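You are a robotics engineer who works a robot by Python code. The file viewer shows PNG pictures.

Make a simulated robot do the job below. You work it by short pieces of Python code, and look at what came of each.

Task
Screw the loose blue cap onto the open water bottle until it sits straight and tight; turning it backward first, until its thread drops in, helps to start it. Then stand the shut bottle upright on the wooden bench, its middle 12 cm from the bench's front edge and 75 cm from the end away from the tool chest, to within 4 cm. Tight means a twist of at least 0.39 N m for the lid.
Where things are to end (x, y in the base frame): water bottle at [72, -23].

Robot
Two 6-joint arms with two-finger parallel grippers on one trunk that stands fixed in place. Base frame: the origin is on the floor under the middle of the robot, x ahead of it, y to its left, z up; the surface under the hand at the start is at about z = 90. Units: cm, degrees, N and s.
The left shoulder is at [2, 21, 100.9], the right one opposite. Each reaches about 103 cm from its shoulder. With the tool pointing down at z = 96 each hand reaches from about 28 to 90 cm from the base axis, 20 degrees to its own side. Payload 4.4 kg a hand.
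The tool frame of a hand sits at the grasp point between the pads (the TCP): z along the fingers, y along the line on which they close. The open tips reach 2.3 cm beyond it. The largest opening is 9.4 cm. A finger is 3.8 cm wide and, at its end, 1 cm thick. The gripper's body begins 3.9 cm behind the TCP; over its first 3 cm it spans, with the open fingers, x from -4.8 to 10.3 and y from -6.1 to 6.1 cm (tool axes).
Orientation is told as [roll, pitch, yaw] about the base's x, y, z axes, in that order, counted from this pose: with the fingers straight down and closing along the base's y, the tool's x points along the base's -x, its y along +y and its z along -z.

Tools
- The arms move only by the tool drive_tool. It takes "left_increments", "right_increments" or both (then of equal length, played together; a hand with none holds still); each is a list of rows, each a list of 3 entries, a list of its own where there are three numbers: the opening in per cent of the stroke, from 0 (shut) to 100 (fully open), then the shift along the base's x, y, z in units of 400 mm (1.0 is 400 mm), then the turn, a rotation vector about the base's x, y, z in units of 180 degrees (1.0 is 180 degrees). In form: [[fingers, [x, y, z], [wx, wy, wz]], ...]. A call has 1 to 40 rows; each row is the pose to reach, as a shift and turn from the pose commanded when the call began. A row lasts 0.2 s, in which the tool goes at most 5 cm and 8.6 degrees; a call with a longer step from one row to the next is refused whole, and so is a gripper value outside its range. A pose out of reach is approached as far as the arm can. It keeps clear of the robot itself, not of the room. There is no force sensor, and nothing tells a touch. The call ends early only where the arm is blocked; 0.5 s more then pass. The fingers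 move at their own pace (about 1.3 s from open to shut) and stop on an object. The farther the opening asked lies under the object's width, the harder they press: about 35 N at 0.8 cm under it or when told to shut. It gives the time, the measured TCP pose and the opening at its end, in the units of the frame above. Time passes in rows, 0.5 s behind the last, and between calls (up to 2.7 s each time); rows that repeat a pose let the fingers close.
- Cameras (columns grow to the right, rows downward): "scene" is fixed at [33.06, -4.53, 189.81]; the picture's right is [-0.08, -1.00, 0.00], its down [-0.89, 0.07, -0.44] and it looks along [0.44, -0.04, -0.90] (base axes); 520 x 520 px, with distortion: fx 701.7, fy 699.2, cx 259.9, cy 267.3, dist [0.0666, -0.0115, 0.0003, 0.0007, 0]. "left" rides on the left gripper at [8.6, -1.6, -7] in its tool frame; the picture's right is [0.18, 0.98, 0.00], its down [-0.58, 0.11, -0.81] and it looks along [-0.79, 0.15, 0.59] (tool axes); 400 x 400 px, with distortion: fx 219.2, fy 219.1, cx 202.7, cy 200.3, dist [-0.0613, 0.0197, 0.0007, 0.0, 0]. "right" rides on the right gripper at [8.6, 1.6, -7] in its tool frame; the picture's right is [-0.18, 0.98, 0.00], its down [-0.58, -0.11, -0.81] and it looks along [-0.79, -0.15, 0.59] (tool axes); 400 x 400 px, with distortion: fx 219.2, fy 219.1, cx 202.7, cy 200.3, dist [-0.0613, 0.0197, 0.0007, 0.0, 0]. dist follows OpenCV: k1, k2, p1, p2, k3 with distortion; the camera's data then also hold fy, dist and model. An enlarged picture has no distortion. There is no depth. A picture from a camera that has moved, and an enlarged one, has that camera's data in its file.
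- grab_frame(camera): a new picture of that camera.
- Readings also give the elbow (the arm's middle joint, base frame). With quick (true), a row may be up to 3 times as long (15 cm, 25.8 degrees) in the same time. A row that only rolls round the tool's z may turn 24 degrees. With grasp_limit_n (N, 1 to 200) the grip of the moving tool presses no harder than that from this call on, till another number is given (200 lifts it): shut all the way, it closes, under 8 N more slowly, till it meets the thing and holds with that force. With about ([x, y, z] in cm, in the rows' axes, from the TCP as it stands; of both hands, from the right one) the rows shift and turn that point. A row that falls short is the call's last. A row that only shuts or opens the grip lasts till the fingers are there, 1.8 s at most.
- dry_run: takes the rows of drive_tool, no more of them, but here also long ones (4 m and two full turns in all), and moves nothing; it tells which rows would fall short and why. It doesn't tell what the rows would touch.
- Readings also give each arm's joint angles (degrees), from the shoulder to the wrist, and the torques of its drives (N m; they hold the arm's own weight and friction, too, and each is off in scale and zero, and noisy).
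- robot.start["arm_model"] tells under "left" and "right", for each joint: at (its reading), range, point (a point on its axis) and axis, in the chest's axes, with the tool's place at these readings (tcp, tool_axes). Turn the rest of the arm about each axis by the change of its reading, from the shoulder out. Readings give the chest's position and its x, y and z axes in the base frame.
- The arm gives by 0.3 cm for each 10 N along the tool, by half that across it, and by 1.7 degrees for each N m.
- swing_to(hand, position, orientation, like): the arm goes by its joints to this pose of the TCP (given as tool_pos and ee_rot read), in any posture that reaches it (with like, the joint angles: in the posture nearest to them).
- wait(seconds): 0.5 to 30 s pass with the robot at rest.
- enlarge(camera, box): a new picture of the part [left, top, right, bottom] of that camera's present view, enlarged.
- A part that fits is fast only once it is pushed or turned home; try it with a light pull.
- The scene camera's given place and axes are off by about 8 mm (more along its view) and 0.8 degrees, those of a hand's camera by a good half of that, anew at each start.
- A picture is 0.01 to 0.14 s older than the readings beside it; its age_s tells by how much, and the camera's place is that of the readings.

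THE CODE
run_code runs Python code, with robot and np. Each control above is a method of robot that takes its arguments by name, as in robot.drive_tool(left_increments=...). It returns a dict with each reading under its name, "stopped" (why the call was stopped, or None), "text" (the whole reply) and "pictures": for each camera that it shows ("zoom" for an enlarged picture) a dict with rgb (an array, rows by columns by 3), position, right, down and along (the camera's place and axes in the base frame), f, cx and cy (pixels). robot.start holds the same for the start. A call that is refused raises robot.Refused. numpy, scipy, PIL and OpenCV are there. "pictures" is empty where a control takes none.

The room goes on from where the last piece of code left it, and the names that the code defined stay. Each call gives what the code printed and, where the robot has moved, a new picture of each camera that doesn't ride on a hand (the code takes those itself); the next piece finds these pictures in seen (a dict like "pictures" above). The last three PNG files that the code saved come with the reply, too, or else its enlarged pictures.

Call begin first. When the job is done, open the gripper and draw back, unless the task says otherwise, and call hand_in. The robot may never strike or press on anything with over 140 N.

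Request:
begin()

```text
The code runs in /workdir/runs/start0.
time: 0.0
left_tool_pos: [49.48, 18.96, 134.67]
left_ee_rot: [0.0, -0.1, -0.1]
left_opening: 9.4
left_joint angles: [-30.0, 11.8, 0.0, 83.5, -17.4, 94.7, 30.0]
left_joint torques: [-5.58, -11.51, 0.26, -7.86, -1.24, -0.04, -0.07]
left_elbow: [13.64, 30.08, 145.47]
right_tool_pos: [54.21, -26.18, 132.63]
right_ee_rot: [0.1, 0.0, 0.1]
right_opening: 9.42
right_joint angles: [-20.1, 14.8, 0.0, 78.7, -18.8, 93.5, 20.1]
right_joint torques: [-7.49, -24.65, -1.97, -10.17, -1.31, 0.04, 0.04]
right_elbow: [16.87, -30.91, 144.05]
chest position: [0.04, 0.11, 100.84]
chest axes: [[1.0, 0.0, 0.0], [0.0, 1.0, 0.0], [0.0, 0.0, 1.0]]
at 0 s; pictures: scene
```

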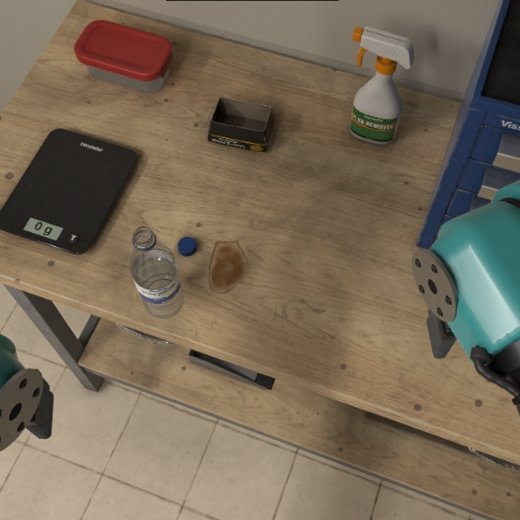

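```python
import json
s=robot.start
for k,v in s.items():
    if k not in('pictures',): print(k, v)
for k,p in s['pictures'].items():
    print(k,{a:b for a,b in p.items() if a!='rgb'})
from PIL import Image
z=robot.enlarge(camera='scene',box=[110,205,250,345])
print(z['text'])
l=robot.grab_frame(camera='left'); r=robot.grab_frame(camera='right')
Image.fromarray(z['pictures']['zoom']['rgb']).save('z.png')
Image.fromarray(l['pictures']['left']['rgb']).save('l.png')
Image.fromarray(r['pictures']['right']['rgb']).save('r.png')
print(l['text']); print({a:b for a,b in l['pictures']['left'].items() if a!='rgb'})
```

```text
stopped None
text time: 0.0
left_tool_pos: [49.48, 18.96, 134.67]
left_ee_rot: [0.0, -0.1, -0.1]
left_opening: 9.4
left_joint angles: [-30.0, 11.8, 0.0, 83.5, -17.4, 94.7, 30.0]
left_joint torques: [-5.58, -11.51, 0.26, -7.86, -1.24, -0.04, -0.07]
left_elbow: [13.64, 30.08, 145.47]
right_tool_pos: [54.21, -26.18, 132.63]
right_ee_rot: [0.1, 0.0, 0.1]
right_opening: 9.42
right_joint angles: [-20.1, 14.8, 0.0, 78.7, -18.8, 93.5, 20.1]
right_joint torques: [-7.49, -24.65, -1.97, -10.17, -1.31, 0.04, 0.04]
right_elbow: [16.87, -30.91, 144.05]
chest position: [0.04, 0.11, 100.84]
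chest axes: [[1.0, 0.0, 0.0], [0.0, 1.0, 0.0], [0.0, 0.0, 1.0]]
time 0.0
left_tool_pos [49.48, 18.96, 134.67]
left_ee_rot [0.0, -0.1, -0.1]
left_opening 9.4
left_joint angles [-30.0, 11.8, 0.0, 83.5, -17.4, 94.7, 30.0]
left_joint torques [-5.58, -11.51, 0.26, -7.86, -1.24, -0.04, -0.07]
left_elbow [13.64, 30.08, 145.47]
right_tool_pos [54.21, -26.18, 132.63]
right_ee_rot [0.1, 0.0, 0.1]
right_opening 9.42
right_joint angles [-20.1, 14.8, 0.0, 78.7, -18.8, 93.5, 20.1]
right_joint torques [-7.49, -24.65, -1.97, -10.17, -1.31, 0.04, 0.04]
right_elbow [16.87, -30.91, 144.05]
chest position [0.04, 0.11, 100.84]
chest axes [[1.0, 0.0, 0.0], [0.0, 1.0, 0.0], [0.0, 0.0, 1.0]]
arm_model {'left': {'at': [-30.03, 11.75, 0.0, 83.54, -17.38, 94.73, 30.01], 'range': [[-129.0, 129.0], [-84.0, 118.0], [0.0, 0.0], [2.0, 147.0], [-164.0, 164.0], [-115.0, 115.0], [-172.0, 172.0]], 'point': [[2.0, 14.84, -16.77], [2.0, 20.96, 0.0], [4.47, 24.33, 13.39], [13.72, 30.01, 44.54], [24.27, 25.31, 49.44], [49.52, 18.84, 51.57], [49.54, 18.83, 44.57]], 'axis': [[0.0, 0.3429, 0.9394], [0.5004, 0.8133, -0.2969], [0.0, 0.0, 0.0], [0.5004, 0.8133, -0.2969], [-0.8621, 0.4997, -0.0843], [0.5014, 0.8652, 0.0008], [-0.002, 0.0003, 1.0]], 'slides': [False, False, False, False, False, False, False], 'tcp': [49.56, 18.83, 33.87], 'tool_axes': [[-1.0, 0.0014, -0.002], [0.0014, 1.0, -0.0003], [0.002, -0.0003, -1.0]]}, 'right': {'at': [-20.09, 14.78, 0.0, 78.67, -18.8, 93.46, 20.09], 'range': [[-129.0, 129.0], [-84.0, 118.0], [0.0, 0.0], [2.0, 147.0], [-164.0, 164.0], [-115.0, 115.0], [-172.0, 172.0]], 'point': [[2.0, -14.84, -16.77], [2.0, -20.96, 0.0], [5.36, -24.46, 13.16], [16.93, -30.98, 43.36], [28.27, -28.24, 47.96], [54.31, -26.24, 49.49], [54.31, -26.24, 42.49]], 'axis': [[0.0, 0.3429, -0.9394], [-0.3435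, 0.8822, 0.322], [0.0, 0.0, 0.0], [-0.3435, 0.8822, 0.322], [0.9375, 0.3428, 0.061], [-0.3434, 0.9392, 0.0003], [0.0004, 0.0005, -1.0]], 'slides': [False, False, False, False, False, False, False], 'tcp': [54.32, -26.23, 31.79], 'tool_axes': [[-1.0, 0.0002, -0.0004], [0.0002, 1.0, 0.0005], [0.0004, 0.0005, -1.0]]}}
scene {'position': array([ 33.06,  -4.53, 189.81]), 'right': array([-0.0836, -0.9965,  0.    ]), 'down': array([-0.8929,  0.0749, -0.444 ]), 'along': array([ 0.4425, -0.0371, -0.896 ]), 'f': 701.7, 'cx': 259.9, 'cy': 267.3, 'fy': 699.2, 'dist': array([ 0.0666, -0.0115,  0.0003,  0.0007,  0.    ]), 'model': 'radial', 'age_s': 0.107}
right {'position': array([ 45.84, -24.63, 139.67]), 'right': array([1.859e-01, 9.826e-01, 8.000e-04]), 'down': array([ 0.5808, -0.1105,  0.8065]), 'along': array([ 0.7925, -0.1495, -0.5912]), 'f': 219.2, 'cx': 202.7, 'cy': 200.3, 'fy': 219.1, 'dist': array([-0.0613,  0.0197,  0.0007,  0.    ,  0.    ]), 'model': 'radial', 'age_s': 0.11}
left {'position': array([ 40.88,  17.22, 141.66]), 'right': array([-0.1831,  0.9831, -0.0012]), 'down': array([0.5788, 0.1087, 0.8081]), 'along': array([ 0.7946,  0.1473, -0.5889]), 'f': 219.2, 'cx': 202.7, 'cy': 200.3, 'fy': 219.1, 'dist': array([-0.0613,  0.0197,  0.0007,  0.    ,  0.    ]), 'model': 'radial', 'age_s': 0.117}
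3.71 times; it has an f, cx and cy of its own
taken
{'position': array([ 40.88,  17.22, 141.66]), 'right': array([-0.1831,  0.9831, -0.0012]), 'down': array([0.5788, 0.1087, 0.8081]), 'along': array([ 0.7946,  0.1473, -0.5889]), 'f': 219.2, 'cx': 202.7, 'cy': 200.3, 'fy': 219.1, 'dist': array([-0.0613,  0.0197,  0.0007,  0.    ,  0.    ]), 'model': 'radial', 'age_s': 0.117}
at 0 s; pictures: z.png, l.png, r.png
```

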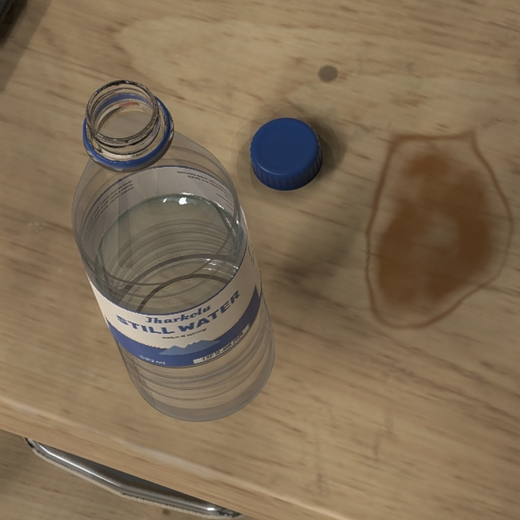

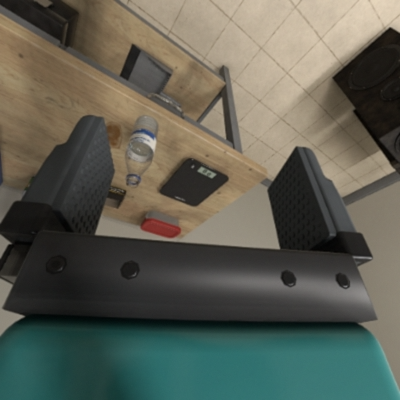

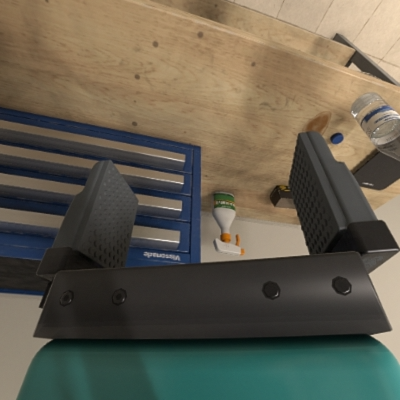

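```python
import cv2
from scipy.spatial.transform import Rotation as Rot
def ray(p,u,v):
    f=p['f']; fy=p.get('fy',f)
    if p.get('dist') is not None and np.any(p['dist']):
        K=np.array([[f,0,p['cx']],[0,fy,p['cy']],[0,0,1.]])
        x,y=cv2.undistortPointsIter(np.array([[[u,v]]],float),K,np.array(p['dist'],float),None,None,(3,100,1e-9))[0,0]
    else:
        x,y=(u-p['cx'])/f,(v-p['cy'])/fy
    d=np.array(p['along'])+x*np.array(p['right'])+y*np.array(p['down'])
    return np.array(p['position'],float),d/np.linalg.norm(d)
def onz(p,u,v,z):
    o,d=ray(p,u,v); return o+d*(z-o[2])/d[2]
def proj(p,X):
    X=np.atleast_2d(X)-np.array(p['position'])
    c=np.stack([X@p['right'],X@p['down'],X@p['along']],1)
    f=p['f']; fy=p.get('fy',f)
    K=np.array([[f,0,p['cx']],[0,fy,p['cy']],[0,0,1.]])
    d=np.array(p['dist'],float) if p.get('dist') is not None else np.zeros(5)
    return cv2.projectPoints(c.astype(float),np.zeros(3),np.zeros(3),K,d)[0][:,0]
def tri(rays):
    A=np.zeros((3,3));b=np.zeros(3)
    for o,d in rays:
        M=np.eye(3)-np.outer(d,d);A+=M;b+=M@o
    X=np.linalg.solve(A,b)
    return X,[np.linalg.norm(np.cross(X-o,d)) for o,d in rays]
Z=z['pictures']['zoom']; print({a:b for a,b in Z.items() if a!='rgb'})
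S0=s['pictures']['scene']; L0=l['pictures']['left']; R0=r['pictures']['right']
print('cap',onz(Z,286,148,91.3))
print('cap tri',tri([ray(Z,286,148),ray(R0,338,138)]))
print('mouth tri',tri([ray(Z,123,114),ray(L0,133,182)]))
print('base front',onz(Z,205,421,90), onz(Z,273,360,90))
for uv in [(0,275),(260,376),(519,452),(78,0),(0,140),(462,101),(418,245),(519,275)]: print(uv,onz(S0,*uv,90))
print(onz(L0,268,172,90))
a=robot.enlarge(camera='left',box=[100,90,200,190]); Image.fromarray(a['pictures']['zoom']['rgb']).save('l.png')
b=robot.enlarge(camera='right',box=[300,80,400,180]); Image.fromarray(b['pictures']['zoom']['rgb']).save('r.png')
c=robot.enlarge(camera='scene',box=[120,210,206,296]); Image.fromarray(c['pictures']['zoom']['rgb']).save('z.png')
```

```text
{'position': array([ 33.06,  -4.53, 189.81]), 'right': array([-0.0836, -0.9965,  0.    ]), 'down': array([-0.8929,  0.0749, -0.444 ]), 'along': array([ 0.4425, -0.0371, -0.896 ]), 'f': 2599.8, 'cx': 555.3, 'cy': 231.3, 'age_s': 0.107}
cap [86.65883292  2.58894725 91.3       ]
cap tri (array([84.37057603,  2.05154278, 96.19918715]), [np.float64(0.3842862245060249), np.float64(0.38428622450602995)])
mouth tri (array([ 79.39187823,   7.83962945, 109.40744558]), [np.float64(1.0469545009662), np.float64(1.046954500966198)])
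base front [74.83883526  6.50404338 90.        ] [77.35311117  3.60426686 90.        ]
(0, 275) [84.41484666 32.0184588  90.        ]
(260, 376) [64.49721111 -7.17816921 90.        ]
(519, 452) [ 50.75859679 -42.06659253  90.        ]
(78, 0) [142.82301187  21.48222999  90.        ]
(0, 140) [110.62902818  33.98729449  90.        ]
(462, 101) [112.41053233 -47.29518249  90.        ]
(418, 245) [ 84.23043782 -34.31191716  90.        ]
(519, 275) [ 77.6245146  -48.93584774  90.        ]
[90.30965491 49.05781488 90.        ]
at 0 s; pictures: l.png, r.png, z.png
```

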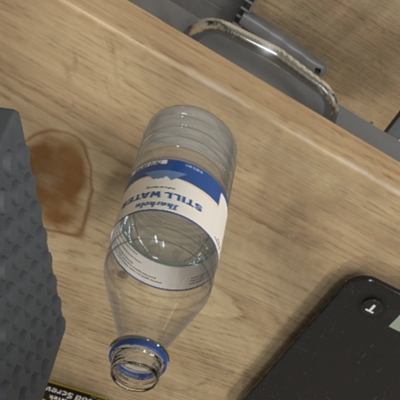

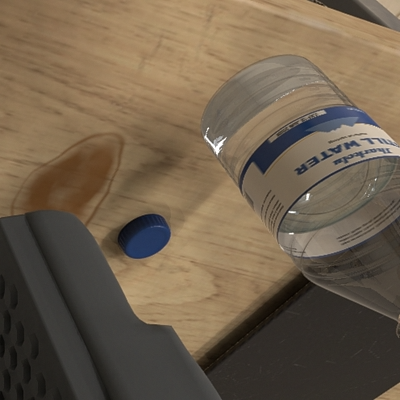

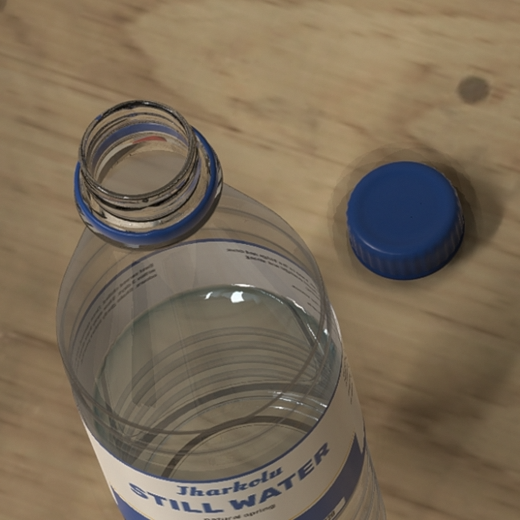

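```python
from scipy.optimize import least_squares
RD=np.diag([-1.,1,-1])
def rpy2R(e): return Rot.from_euler('xyz',e,degrees=True).as_matrix()@RD
def R2rpy(R): return Rot.from_matrix(R@RD).as_euler('xyz',degrees=True)
def rv(v): return Rot.from_rotvec(np.radians(v)).as_matrix()
AM=s['arm_model']; CH=np.array([0,0,100.9])
def fk(h,q,allp=False):
    m=AM[h]; R=np.eye(3); t=np.zeros(3); pts=[]
    for i in range(7):
        p=np.array(m['point'][i]); a=np.array(m['axis'][i])
        pts.append(R@p+t+CH)
        if np.linalg.norm(a)<.5: continue
        Ri=rv(a/np.linalg.norm(a)*(q[i]-m['at'][i]))
        t=t+R@(p-Ri@p); R=R@Ri
    P=R@np.array(m['tcp'])+t+CH; Rt=R@np.array(m['tool_axes']).T
    return (P,Rt,np.array(pts)) if allp else (P,Rt)
IDX=[0,1,3,4,5,6]
def ik(h,P,R,q0):
    rg=np.array(AM[h]['range'])[IDX]
    def f(x):
        q=np.zeros(7);q[IDX]=x; p,r_=fk(h,q)
        return np.r_[p-P,20*Rot.from_matrix(r_@R.T).as_rotvec()]
    x0=np.clip(np.array(q0,float)[IDX],rg[:,0]+.1,rg[:,1]-.1)
    o=least_squares(f,x0,bounds=(rg[:,0],rg[:,1])); q=np.zeros(7);q[IDX]=o.x
    return q,np.linalg.norm(o.fun)
def ikall(h,P,R,n=25):
    rg=np.array(AM[h]['range']); out=[]; rs=np.random.RandomState(0)
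    for i in range(n):
        q,e=ik(h,P,R,rs.uniform(rg[:,0],rg[:,1]))
        if e<.05 and not any(np.abs(q-o).max()<2 for o in out): out.append(q)
    return out
def Rside(yaw,down=0,camup=True):
    zz=np.array([np.cos(np.radians(yaw))*np.cos(np.radians(down)),np.sin(np.radians(yaw))*np.cos(np.radians(down)),-np.sin(np.radians(down))])
    up=np.array([0,0,1.]); x=up-zz*(up@zz); x/=np.linalg.norm(x)
    if not camup: x=-x
    return np.stack([x,np.cross(zz,x),zz],1)
np.set_printoptions(precision=2,suppress=True,linewidth=160)
for h,P in [('left',[78,7,99]),('left',[72,-12,99]),('left',[72,-23,99]),('right',[78,7,99]),('right',[72,-23,99])]:
    for yaw in ([-20,-35,-50,-65] if h=='left' else [20,45]):
        print(h,P,yaw,[q.round(0) for q in ikall(h,np.array(P,float),Rside(yaw),12)])
```

```text
left [78, 7, 99] -20 [array([ -0.,  51.,   0.,  98., 157.,  54.,  -7.]), array([-13.,  50.,   0., 104.,  -7., -57., 164.])]
left [78, 7, 99] -35 [array([  2.,  51.,   0.,  90., 132.,  49.,  12.])]
left [78, 7, 99] -50 [array([  2.,  52.,   0.,  81., 107.,  51.,  33.]), array([  -3.,   51.,    0.,  102.,  -54.,  -57., -170.])]
left [78, 7, 99] -65 [array([ 2., 55.,  0., 72., 89., 60., 49.]), array([   1.,   53.,    0.,   95.,  -78.,  -61., -156.])]
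left [72, -12, 99] -20 [array([-31.,  57.,   0.,  99.,  14., -60., 155.])]
left [72, -12, 99] -35 [array([-14.,  56.,   0.,  97., 156.,  54.,  -6.]), array([-27.,  55.,   0., 103.,  -7., -58., 166.])]
left [72, -12, 99] -50 [array([-12.,  56.,   0.,  90., 131.,  49.,  13.])]
left [72, -12, 99] -65 [array([-12.,  57.,   0.,  81., 107.,  51.,  33.]), array([ -17.,   56.,    0.,  102.,  -55.,  -57., -170.])]
left [72, -23, 99] -20 [array([-39.,  64.,   0.,  86.,  25., -55., 149.])]
left [72, -23, 99] -35 [array([-36.,  62.,   0.,  91.,   3., -52., 162.])]
left [72, -23, 99] -50 [array([-21.,  62.,   0.,  82., 140.,  44.,  10.])]
left [72, -23, 99] -65 [array([-20.,  64.,   0.,  73., 113.,  46.,  33.]), array([ -26.,   62.,    0.,   93.,  -46.,  -53., -170.])]
right [78, 7, 99] 20 [array([-25.,  57.,   0.,  94.,   7., -55., 157.])]
right [78, 7, 99] 45 [array([ -8.,  57.,   0.,  82., 129.,  45.,  17.])]
right [72, -23, 99] 20 [array([ 14.,  41.,   0., 106., 139.,  57.,   2.]), array([  2.,  41.,   0., 118., -23., -63., 170.])]
right [72, -23, 99] 45 [array([ 15.,  43.,   0.,  92., 103.,  58.,  31.]), array([  11.,   41.,    0.,  113.,  -62.,  -62., -172.])]
at 0 s; pictures: none, as the robot has not moved
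```

```python
CMD={h:[np.array(s[h+'_tool_pos'],float),rpy2R(s[h+'_ee_rot']),100.] for h in('left','right')}
LAST=dict(s)
def meas(h,o=None):
    o=o or LAST; return np.array(o[h+'_tool_pos'],float),rpy2R(o[h+'_ee_rot'])
def upd(o):
    global LAST
    LAST=o
    if o.get('stopped'): print('STOPPED',o['stopped'])
    return o
def show(h):
    o=LAST; print(h,'t',o['time'],'pos',o[h+'_tool_pos'],'rot',o[h+'_ee_rot'],'open',o[h+'_opening'],'q',o[h+'_joint angles'],'tq',o[h+'_joint torques'],'| cmd',CMD[h][0],R2rpy(CMD[h][1]))
def rows_for(h,P,R,g,n):
    P0,R0_,g0=CMD[h]; w=Rot.from_matrix(R@R0_.T).as_rotvec(degrees=True); d=P-P0
    return [[float(g),(d*(i+1)/n/40).tolist(),(w*(i+1)/n/180).tolist()] for i in range(n)]
def move(h,P=None,R=None,g=None,step=3.,astep=6.,hold=0,dry=False,**kw):
    P0,R0_,g0=CMD[h]
    P=P0.copy() if P is None else np.array(P,float); R=R0_.copy() if R is None else R; g=g0 if g is None else g
    ang=np.linalg.norm(Rot.from_matrix(R@R0_.T).as_rotvec(degrees=True))
    n=max(1,int(np.ceil(np.linalg.norm(P-P0)/step)),int(np.ceil(ang/astep)))
    assert n+hold<=40,n
    rows=rows_for(h,P,R,g,n); rows+= [rows[-1]]*hold
    if dry: return robot.dry_run(**{h+'_increments':rows})['text']
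    o=upd(robot.drive_tool(**{h+'_increments':rows},**kw))
    CMD[h]=[P,R,g]
    if o.get('stopped'):
        print(o['text']); CMD[h][0],CMD[h][1]=meas(h)
    return o
SH=[]
def snap(h,name=None):
    p=robot.grab_frame(camera=h)['pictures'][h]
    if h!='scene': p['tcp'],p['R']=meas(h)
    p['cam']=h; SH.append(p)
    if name: Image.fromarray(p['rgb']).resize((800,800),Image.LANCZOS).save(name)
    return p
def zoom(h,box,name=None):
    p=robot.enlarge(camera=h,box=[int(b) for b in box])['pictures']['zoom']
    if h!='scene': p['tcp'],p['R']=meas(h)
    p['cam']=h
    if name: Image.fromarray(p['rgb']).save(name)
    return p
snap('left');snap('right')
print(move('right',[62,-18,122],rpy2R([0,0,25]),dry=True))
o=move('right',[62,-18,122],rpy2R([0,0,25]),hold=2); show('right'); print(o['text']); print(o['pictures'].keys())
o=move('left',[64,20,124],rpy2R([0,0,-35]),hold=2); show('left')
snap('left','l.png');snap('right','r.png');
```

```text
every row is in reach
right t 1.8 pos [62.09, -17.8, 121.96] rot [-0.2, 0.2, 25.0] open 9.42 q [-21.2, 26.6, 0.0, 80.2, -19.0, 81.3, 0.6] tq [-9.0, -33.95, -1.93, -9.71, -1.23, -0.12, -0.01] | cmd [ 62. -18. 122.] [ 0.  0. 25.]
time: 1.8
left_tool_pos: [49.48, 18.96, 134.67]
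left_ee_rot: [0.0, -0.1, -0.1]
left_opening: 9.4
left_joint angles: [-30.0, 11.7, 0.0, 83.5, -17.4, 94.7, 30.0]
left_joint torques: [-5.52, -11.0, 0.3, -8.11, -1.17, 0.03, -0.07]
left_elbow: [13.64, 30.08, 145.47]
right_tool_pos: [62.09, -17.8, 121.96]
right_ee_rot: [-0.2, 0.2, 25.0]
right_opening: 9.42
right_joint angles: [-21.2, 26.6, 0.0, 80.2, -19.0, 81.3, 0.6]
right_joint torques: [-9.0, -33.95, -1.93, -9.71, -1.23, -0.12, -0.01]
right_elbow: [25.11, -26.28, 141.56]
right joints allow a turn about the tool's z of: [170.0, -170.0]
chest position: [0.04, 0.11, 100.84]
chest axes: [[1.0, 0.0, 0.0], [0.0, 1.0, 0.0], [0.0, 0.0, 1.0]]
dict_keys([])
left t 3.7 pos [64.03, 19.85, 123.99] rot [0.0, 0.1, -35.1] open 9.4 q [-19.7, 28.6, 0.0, 73.0, -18.9, 85.6, -12.9] tq [-9.08, -21.21, 0.41, -8.04, -1.32, -0.04, 0.01] | cmd [ 64.  20. 124.] [  0.   0. -35.]
at 4 s; pictures: scene, l.png, r.png
```

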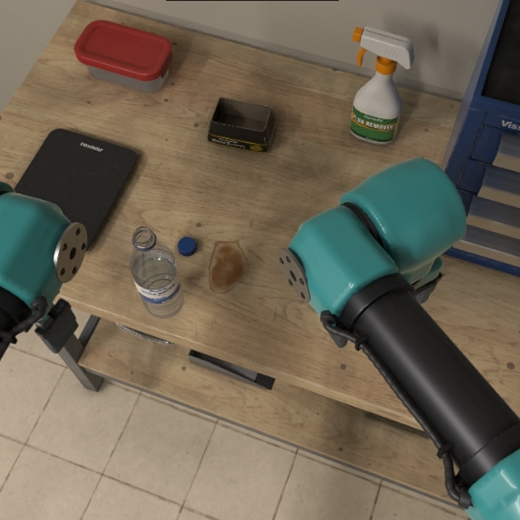

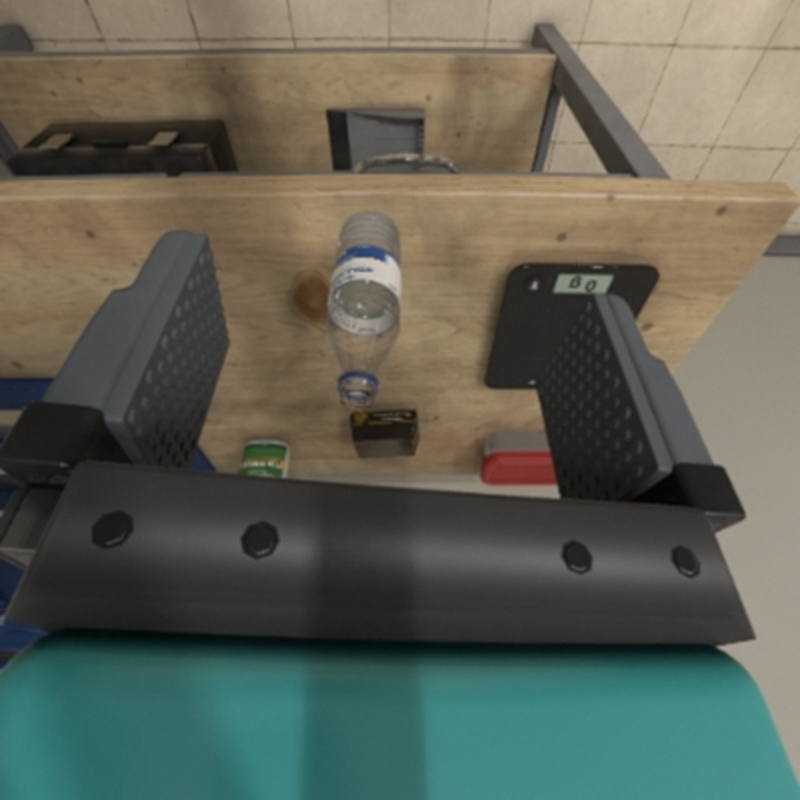

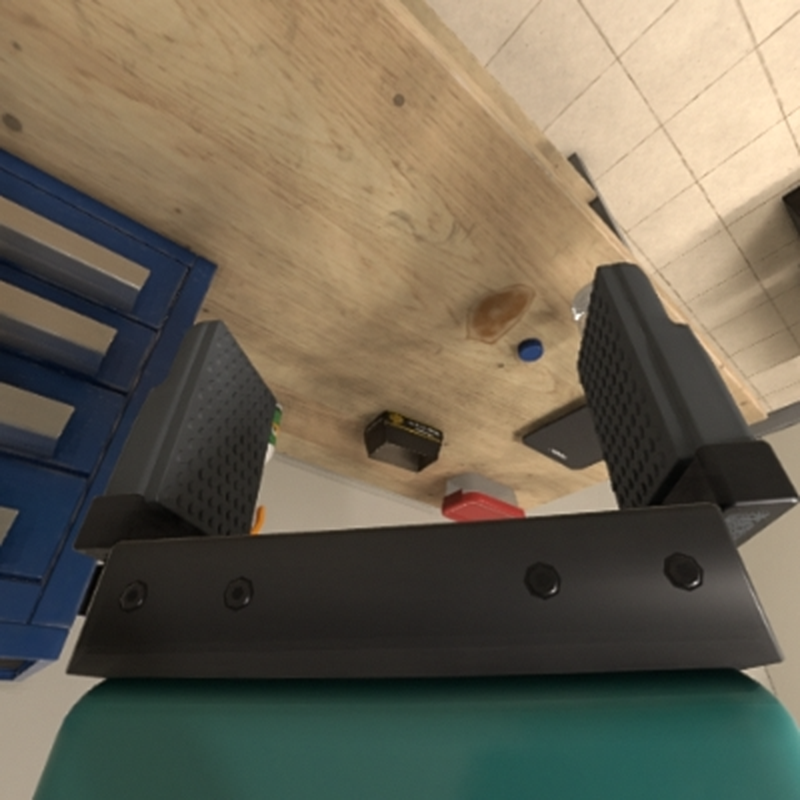

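```python
RP=[([64,-14,108],[0,0,50]),([66,-14,103],[0,0,90]),([66,-14,112],[0,15,20]),([66,-16,102],[0,0,-10]),([65,-15,104],[0,0,-60]),([62,-14,110],[15,0,10]),([60,-14,101],[0,0,25]),([58,-20,118],[0,0,30])]
ims=[]
for P,e in RP:
    t=move('right',P,rpy2R(e),dry=True)
    if 'every row' not in t: print(P,e,t); continue
    move('right',P,rpy2R(e),hold=2); show('right'); ims.append(snap('right')['rgb'])
while len(ims)%4: ims.append(ims[0]*0)
Image.fromarray(np.vstack([np.hstack(ims[i:i+4]) for i in range(0,len(ims),4)])).save('r.png')
```

```text
right t 5.4 pos [64.09, -14.21, 108.1] rot [0.0, 0.2, 49.9] open 9.42 q [-19.4, 33.7, 0.0, 91.0, -21.2, 64.1, -19.7] tq [-9.9, -36.38, -2.07, -9.38, -1.1, -0.08, 0.07] | cmd [ 64. -14. 108.] [ 0.  0. 50.]
right t 7.4 pos [66.3, -14.02, 103.11] rot [-0.1, -0.1, 89.9] open 9.42 q [-17.4, 38.2, 0.0, 90.5, -22.2, 59.4, -59.6] tq [-11.1, -39.85, -1.83, -9.85, -1.16, 0.02, 0.04] | cmd [ 66. -14. 103.] [ 0.  0. 90.]
right t 10.3 pos [66.31, -13.99, 112.14] rot [0.1, 15.0, 19.8] open 9.42 q [-19.8, 41.2, 0.0, 72.0, -17.8, 89.6, 6.3] tq [-10.8, -41.64, -1.06, -9.37, -1.23, 0.28, -0.04] | cmd [ 66. -14. 112.] [ 0. 15. 20.]
right t 12.0 pos [66.13, -16.19, 101.88] rot [-0.1, 0.1, -9.9] open 9.42 q [-15.4, 37.8, 0.0, 92.3, -23.1, 57.7, 39.1] tq [-10.58, -40.84, -1.63, -9.17, -0.95, 0.02, 0.03] | cmd [ 66. -16. 102.] [  0.   0. -10.]
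right t 14.3 pos [65.25, -14.93, 104.06] rot [-0.1, -0.1, -60.1] open 9.42 q [-17.3, 36.2, 0.0, 92.4, -22.4, 59.7, 90.2] tq [-10.51, -38.59, -1.72, -9.61, -1.08, -0.17, -0.01] | cmd [ 65. -15. 104.] [  0.   0. -60.]
right t 17.2 pos [62.11, -13.98, 109.97] rot [14.8, 0.1, 9.9] open 9.42 q [-17.1, 30.3, 0.0, 89.8, -4.9, 64.0, 10.1] tq [-9.36, -35.53, -1.9, -9.85, -0.95, 0.01, 0.07] | cmd [ 62. -14. 110.] [15.  0. 10.]
right t 18.5 pos [60.07, -13.85, 100.85] rot [0.1, -0.1, 25.2] open 9.42 q [-18.5, 33.1, 0.0, 104.6, -24.4, 51.4, 10.2] tq [-9.29, -35.89, -2.42, -8.72, -0.85, 0.03, 0.07] | cmd [ 60. -14. 101.] [ 0.  0. 25.]
right t 20.4 pos [58.02, -20.01, 118.15] rot [-0.1, -0.2, 29.6] open 9.42 q [-19.6, 21.1, 0.0, 93.6, -19.7, 73.1, -3.1] tq [-8.36, -28.12, -1.61, -9.73, -1.27, -0.09, 0.07] | cmd [ 58. -20. 118.] [ 0.  0. 30.]
at 20 s; pictures: scene, r.png
```

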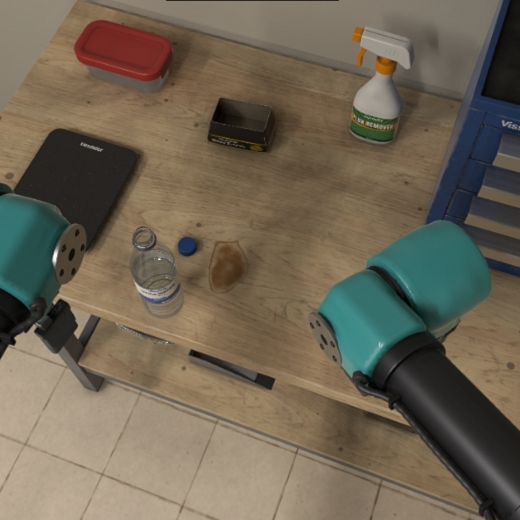

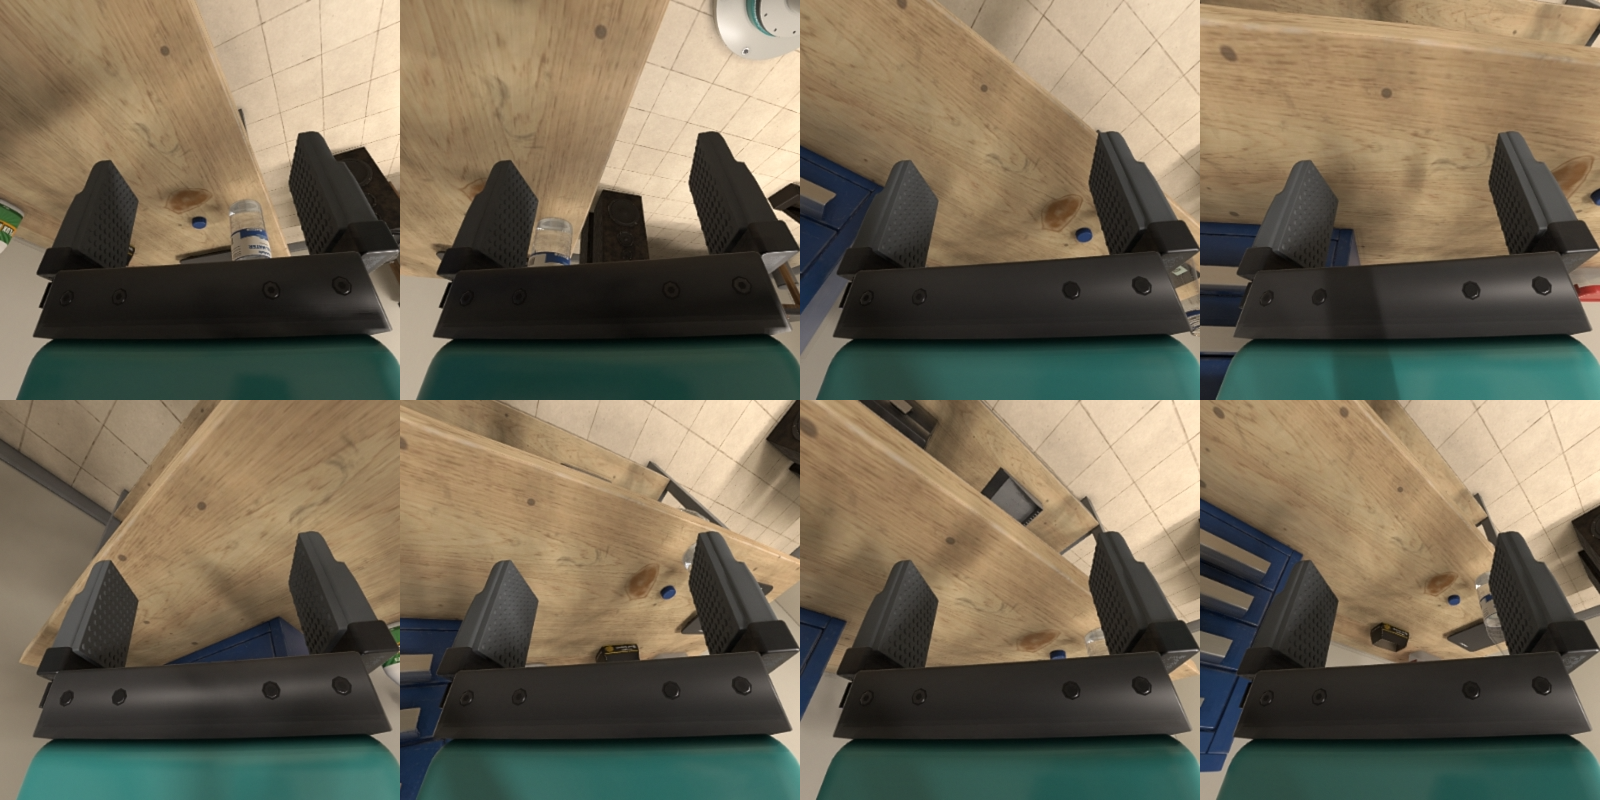

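```python
S0['cam']='scene'
CAL={'left':np.zeros(6),'right':np.zeros(6),'scene':np.zeros(6)}; ZT=90.
def corr(p,cal=None):
    c=(cal or CAL)[p['cam']]; q=dict(p)
    A=np.stack([p['right'],p['down'],p['along']],1); U,_,V=np.linalg.svd(A); A=U@V
    q['position']=np.array(p['position'])+A@c[:3]; A=A@rv(c[3:])
    q['right'],q['down'],q['along']=A.T; return q
kn=[(199.5,50),(165,51),(201,32),(184,88),(186,93),(201,106),(131,102),(150,141),(200,90)]
RV=[p for p in SH if p['cam']=='right']
print(len(RV))
print(tri([ray(p,*k) for p,k in zip(RV[1:],kn)]))
# gripper masks
def gmask(cam):
    m=np.ones((400,400),np.uint8)
    if cam=='right':
        cv2.fillPoly(m,[np.array([(0,235),(35,235),(70,185),(100,153),(118,155),(145,197),(135,258),(295,247),(283,180),(292,125),(325,125),(352,160),(400,215),(400,400),(0,400)])],0)
    else:
        cv2.fillPoly(m,[np.array([(0,190),(30,165),(50,135),(80,108),(110,110),(122,172),(103,228),(272,242),(262,188),(295,140),(320,142),(345,185),(378,235),(400,250),(400,400),(0,400)])],0)
    return m
X0,X1,Y0,Y1,RES=48,120,-45,52,.125
gx,gy=np.meshgrid(np.arange(X0,X1,RES),np.arange(Y0,Y1,RES),indexing='ij')
def ortho(p,zt):
    q=corr(p); X=np.stack([gx.ravel(),gy.ravel(),np.full(gx.size,zt)],1)-q['position']
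    cz=X@q['along']; x=X@q['right']/cz; y=X@q['down']/cz; r2=x*x+y*y
    d=q.get('dist'); d=np.zeros(5) if d is None else d
    k=1+d[0]*r2+d[1]*r2*r2
    u=q['f']*(x*k+2*d[2]*x*y+d[3]*(r2+2*x*x))+q['cx']; v=q.get('fy',q['f'])*(y*k+d[2]*(r2+2*y*y)+2*d[3]*x*y)+q['cy']
    bad=(cz<1)|(r2>2.5); u[bad]=-10
    u=u.reshape(gx.shape).astype('f4'); v=v.reshape(gx.shape).astype('f4')
    im=cv2.remap(p['rgb'],u,v,cv2.INTER_CUBIC)
    m=gmask(p['cam']) if p['cam']!='scene' else np.ones(p['rgb'].shape[:2],np.uint8)
    m=cv2.remap(m,u,v,cv2.INTER_NEAREST)
    return im,m
o1=[ortho(p,90)[0][::-1,::-1] for p in [S0,RV[1],RV[2],RV[4],SH[2],RV[8]]]
Image.fromarray(np.vstack([np.hstack(o1[:2]),np.hstack(o1[2:4]),np.hstack(o1[4:])])).save('o.png')
```

```text
10
(array([ 65.96, -17.6 ,  91.27]), [np.float64(0.0749521544681573), np.float64(0.1438242123570682), np.float64(0.22928357150418677), np.float64(0.304692029934135), np.float64(0.1466017799315489), np.float64(0.08240891713717984), np.float64(0.2993044772103205), np.float64(0.16328219995714777), np.float64(0.08734073287904198)])
at 20 s; pictures: o.png
```

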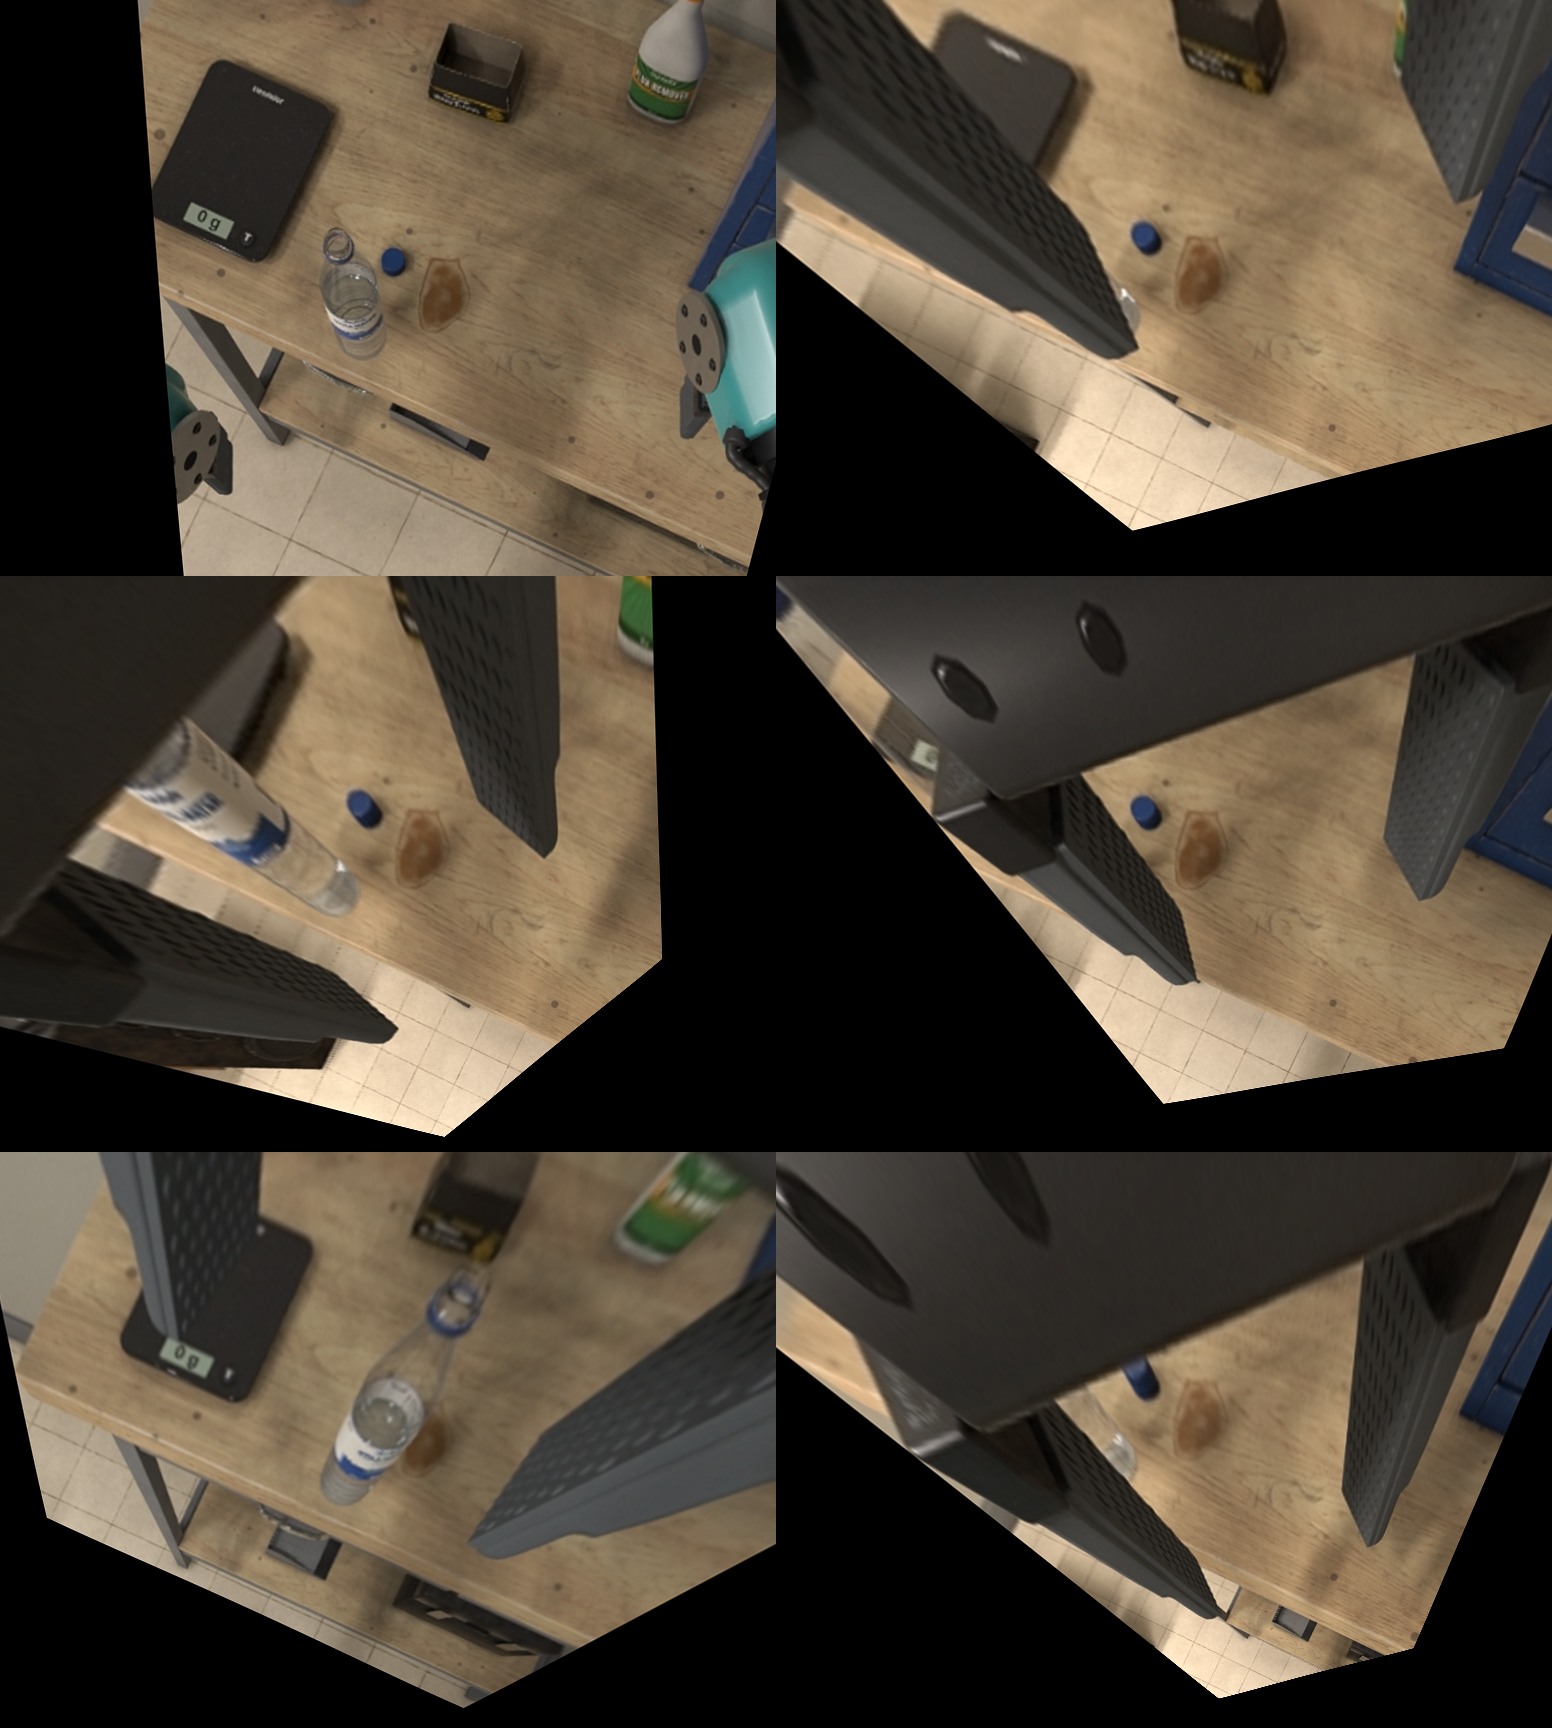

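```python
LP=[([62,12,118],[0,0,-70]),([62,12,120],[0,-15,-20]),([60,8,108],[0,0,-10]),([60,10,106],[0,0,-55]),([62,18,112],[0,0,10]),([60,20,120],[0,-10,-35])]
ims=[]
for P,e in LP:
    t=move('left',P,rpy2R(e),dry=True)
    if 'every row' not in t: print(P,e,t); continue
    move('left',P,rpy2R(e),hold=2); ims.append(snap('left')['rgb'])
show('left')
while len(ims)%3: ims.append(ims[0]*0)
Image.fromarray(np.vstack([np.hstack(ims[i:i+3]) for i in range(0,len(ims),3)])).save('l.png')
```

```text
left t 32.9 pos [60.1, 19.85, 120.16] rot [0.2, -10.0, -35.4] open 9.4 q [-18.9, 19.9, 0.0, 91.9, -17.7, 66.1, -10.8] tq [-6.82, -17.07, 0.38, -8.56, -1.13, -0.16, -0.04] | cmd [ 60.  20. 120.] [ -0. -10. -35.]
at 33 s; pictures: scene, l.png
```

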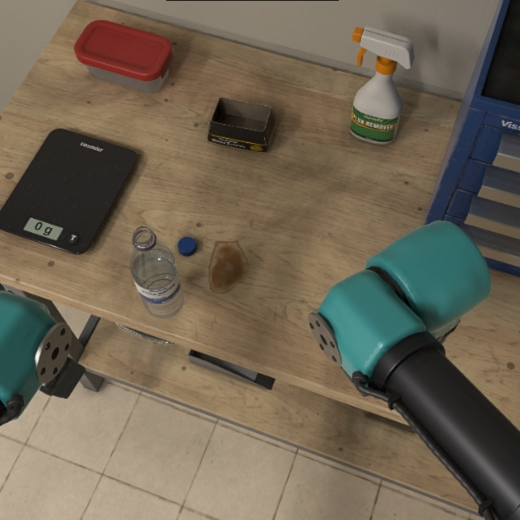

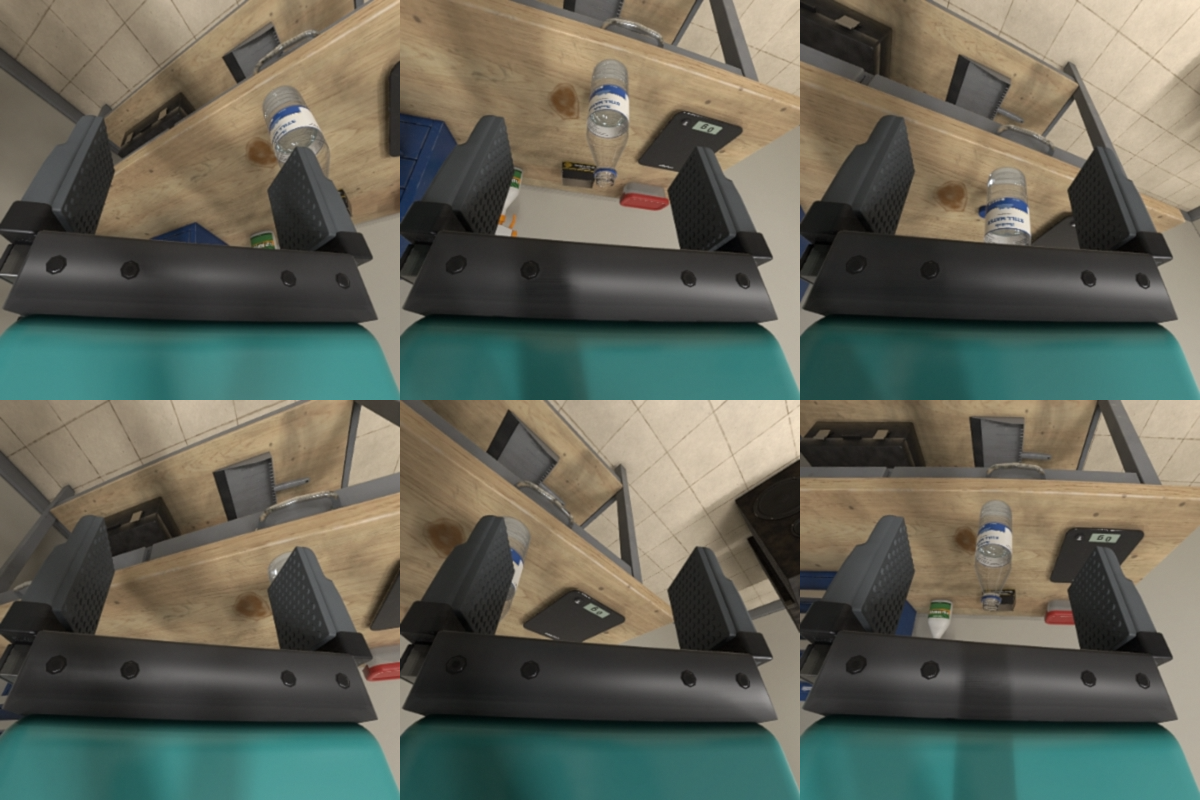

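```python
def prep(p,zt):
    im,m=ortho(p,zt); f=im.astype('f4')
    R_,G_,B_=f[...,0]+1,f[...,1]+1,f[...,2]+1
    wood=(R_>60)&(R_/B_>1.28)&(R_/G_<1.75)&(R_>G_)
    edge=(gx-64.0)*0.915+(gy+7.2)*(-0.403)
    m=(m>0)&wood&(edge>3.0)&(edge<50)
    m=cv2.erode(m.astype('u1'),np.ones((5,5),'u1'))
    g=np.log(f.mean(2)+5); g=cv2.GaussianBlur(g,(0,0),1.2)-cv2.GaussianBlur(g,(0,0),7)
    return g,m
VIEWS=[S0]+SH
def matchall(zt,sr=24,hw=20,thr=.62):
    PR=[prep(p,zt) for p in VIEWS]; out=[]
    for a in range(len(VIEWS)):
        ga,ma=PR[a]
        for i in range(hw+sr,gx.shape[0]-hw-sr,28):
            for j in range(hw+sr,gx.shape[1]-hw-sr,28):
                if ma[i-hw:i+hw+1,j-hw:j+hw+1].min()==0: continue
                T=ga[i-hw:i+hw+1,j-hw:j+hw+1]
                for b in range(a+1,len(VIEWS)):
                    gb,mb=PR[b]
                    if mb[i,j]==0: continue
                    c=cv2.matchTemplate(gb[i-hw-sr:i+hw+sr+1,j-hw-sr:j+hw+sr+1],T,cv2.TM_CCOEFF_NORMED)
                    ii,jj=np.unravel_index(c.argmax(),c.shape)
                    if c[ii,jj]<thr or min(ii,jj)<1 or max(ii,jj)>2*sr-1: continue
                    I,J=i+ii-sr,j+jj-sr
                    if mb[I-hw:I+hw+1,J-hw:J+hw+1].min()==0: continue
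                    di=.5*(c[ii-1,jj]-c[ii+1,jj])/(c[ii-1,jj]-2*c[ii,jj]+c[ii+1,jj]); dj=.5*(c[ii,jj-1]-c[ii,jj+1])/(c[ii,jj-1]-2*c[ii,jj]+c[ii,jj+1])
                    Pa=np.array([X0+i*RES,Y0+j*RES,zt]); Pb=np.array([X0+(I+di)*RES,Y0+(J+dj)*RES,zt])
                    def loc(p,P):
                        q=corr(p); return np.stack([q['right'],q['down'],q['along']])@(P-q['position'])
                    out.append((a,b,loc(VIEWS[a],Pa),loc(VIEWS[b],Pb)))
    return out
def fit(M):
    A=np.array([m[0] for m in M]);B=np.array([m[1] for m in M]);da=np.array([m[2] for m in M]);db=np.array([m[3] for m in M])
    n=len(VIEWS)
    def f(x):
        cal={'left':x[:6],'right':x[6:12],'scene':x[12:18]}; zt=x[18]; e=x[19:].reshape(n,6)
        Q=[corr(p,cal) for p in VIEWS]
        O=np.array([q['position'] for q in Q])+e[:,:3]; Rm=np.array([rv(e[k,3:])@np.stack([q['right'],q['down'],q['along']],1) for k,q in enumerate(Q)])
        def hit(I,d):
            w=np.einsum('nij,nj->ni',Rm[I],d); return (O[I]+w*((zt-O[I,2])/w[:,2])[:,None])[:,:2]
        r_=(hit(A,da)-hit(B,db)).ravel()/.08
        r_=r_/np.sqrt(np.sqrt(1+(r_/1.5)**2))**1.6
        pr=np.r_[x[:3]/.3,x[3:6]/.35,x[6:9]/.3,x[9:12]/.35,x[12:15]/.8,x[15:18]/.8,(e[:,:3]/.05).ravel(),(e[:,3:]/.1).ravel()]
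        return np.r_[r_,pr]
    o=least_squares(f,np.r_[CAL['left'],CAL['right'],CAL['scene'],ZT,np.zeros(6*n)],max_nfev=40)
    return o
ZT=91.0
for sr in (26,6):
    M=matchall(ZT,sr=sr); o=fit(M); x=o.x
    CAL={'left':x[:6],'right':x[6:12],'scene':x[12:18]}; ZT=x[18]
    print(len(M),np.bincount([m[0] for m in M]+[m[1] for m in M]),CAL,ZT,np.median(np.abs(o.fun[:2*len(M)]))*.08)
sd=np.sqrt(np.diag(np.linalg.inv(o.jac.T@o.jac))); print(sd[:19]); print(x[19:].reshape(-1,6).std(0))
```

```text
3394 [639 188 561 286 753 375  94 441 242 167 534 235 742 516 420  68 185  19 323] {'left': array([ 0.13,  0.01,  0.5 , -0.32, -0.1 ,  0.18]), 'right': array([-0.17, -0.67,  0.26,  0.12,  0.55, -0.31]), 'scene': array([-0.42,  0.27, -1.26,  0.67, -0.86,  0.23])} 90.05729852766706 0.02056454966016733
3757 [769 235 584 302 782 367  85 468 304 195 565 239 771 613 478  89 257  42 369] {'left': array([ 0.12, -0.02,  0.43, -0.35, -0.02,  0.19]), 'right': array([-0.16, -0.71,  0.26,  0.07,  0.57, -0.32]), 'scene': array([-0.28,  0.47, -1.35,  0.77, -0.95,  0.23])} 90.01148313857259 0.01702073604684604
[0.05 0.09 0.07 0.04 0.08 0.06 0.03 0.09 0.07 0.04 0.07 0.06 0.13 0.13 0.14 0.12 0.12 0.13 0.11]
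[0.04 0.05 0.04 0.05 0.03 0.1 ]
at 33 s; pictures: none, as the robot has not moved
```

```python
ZL=zoom('left',[135,95,255,215]); ZS=zoom('scene',[105,215,215,325]); ZR=zoom('right',[235,160,325,250])
def big(p,k=2): return np.array(Image.fromarray(p['rgb']).resize((p['rgb'].shape[1]*k,p['rgb'].shape[0]*k),Image.LANCZOS))
Image.fromarray(big(ZL)).save('l.png');Image.fromarray(big(ZS)).save('z.png');Image.fromarray(big(ZR)).save('r.png')
```

```text
at 33 s; pictures: l.png, z.png, r.png
```

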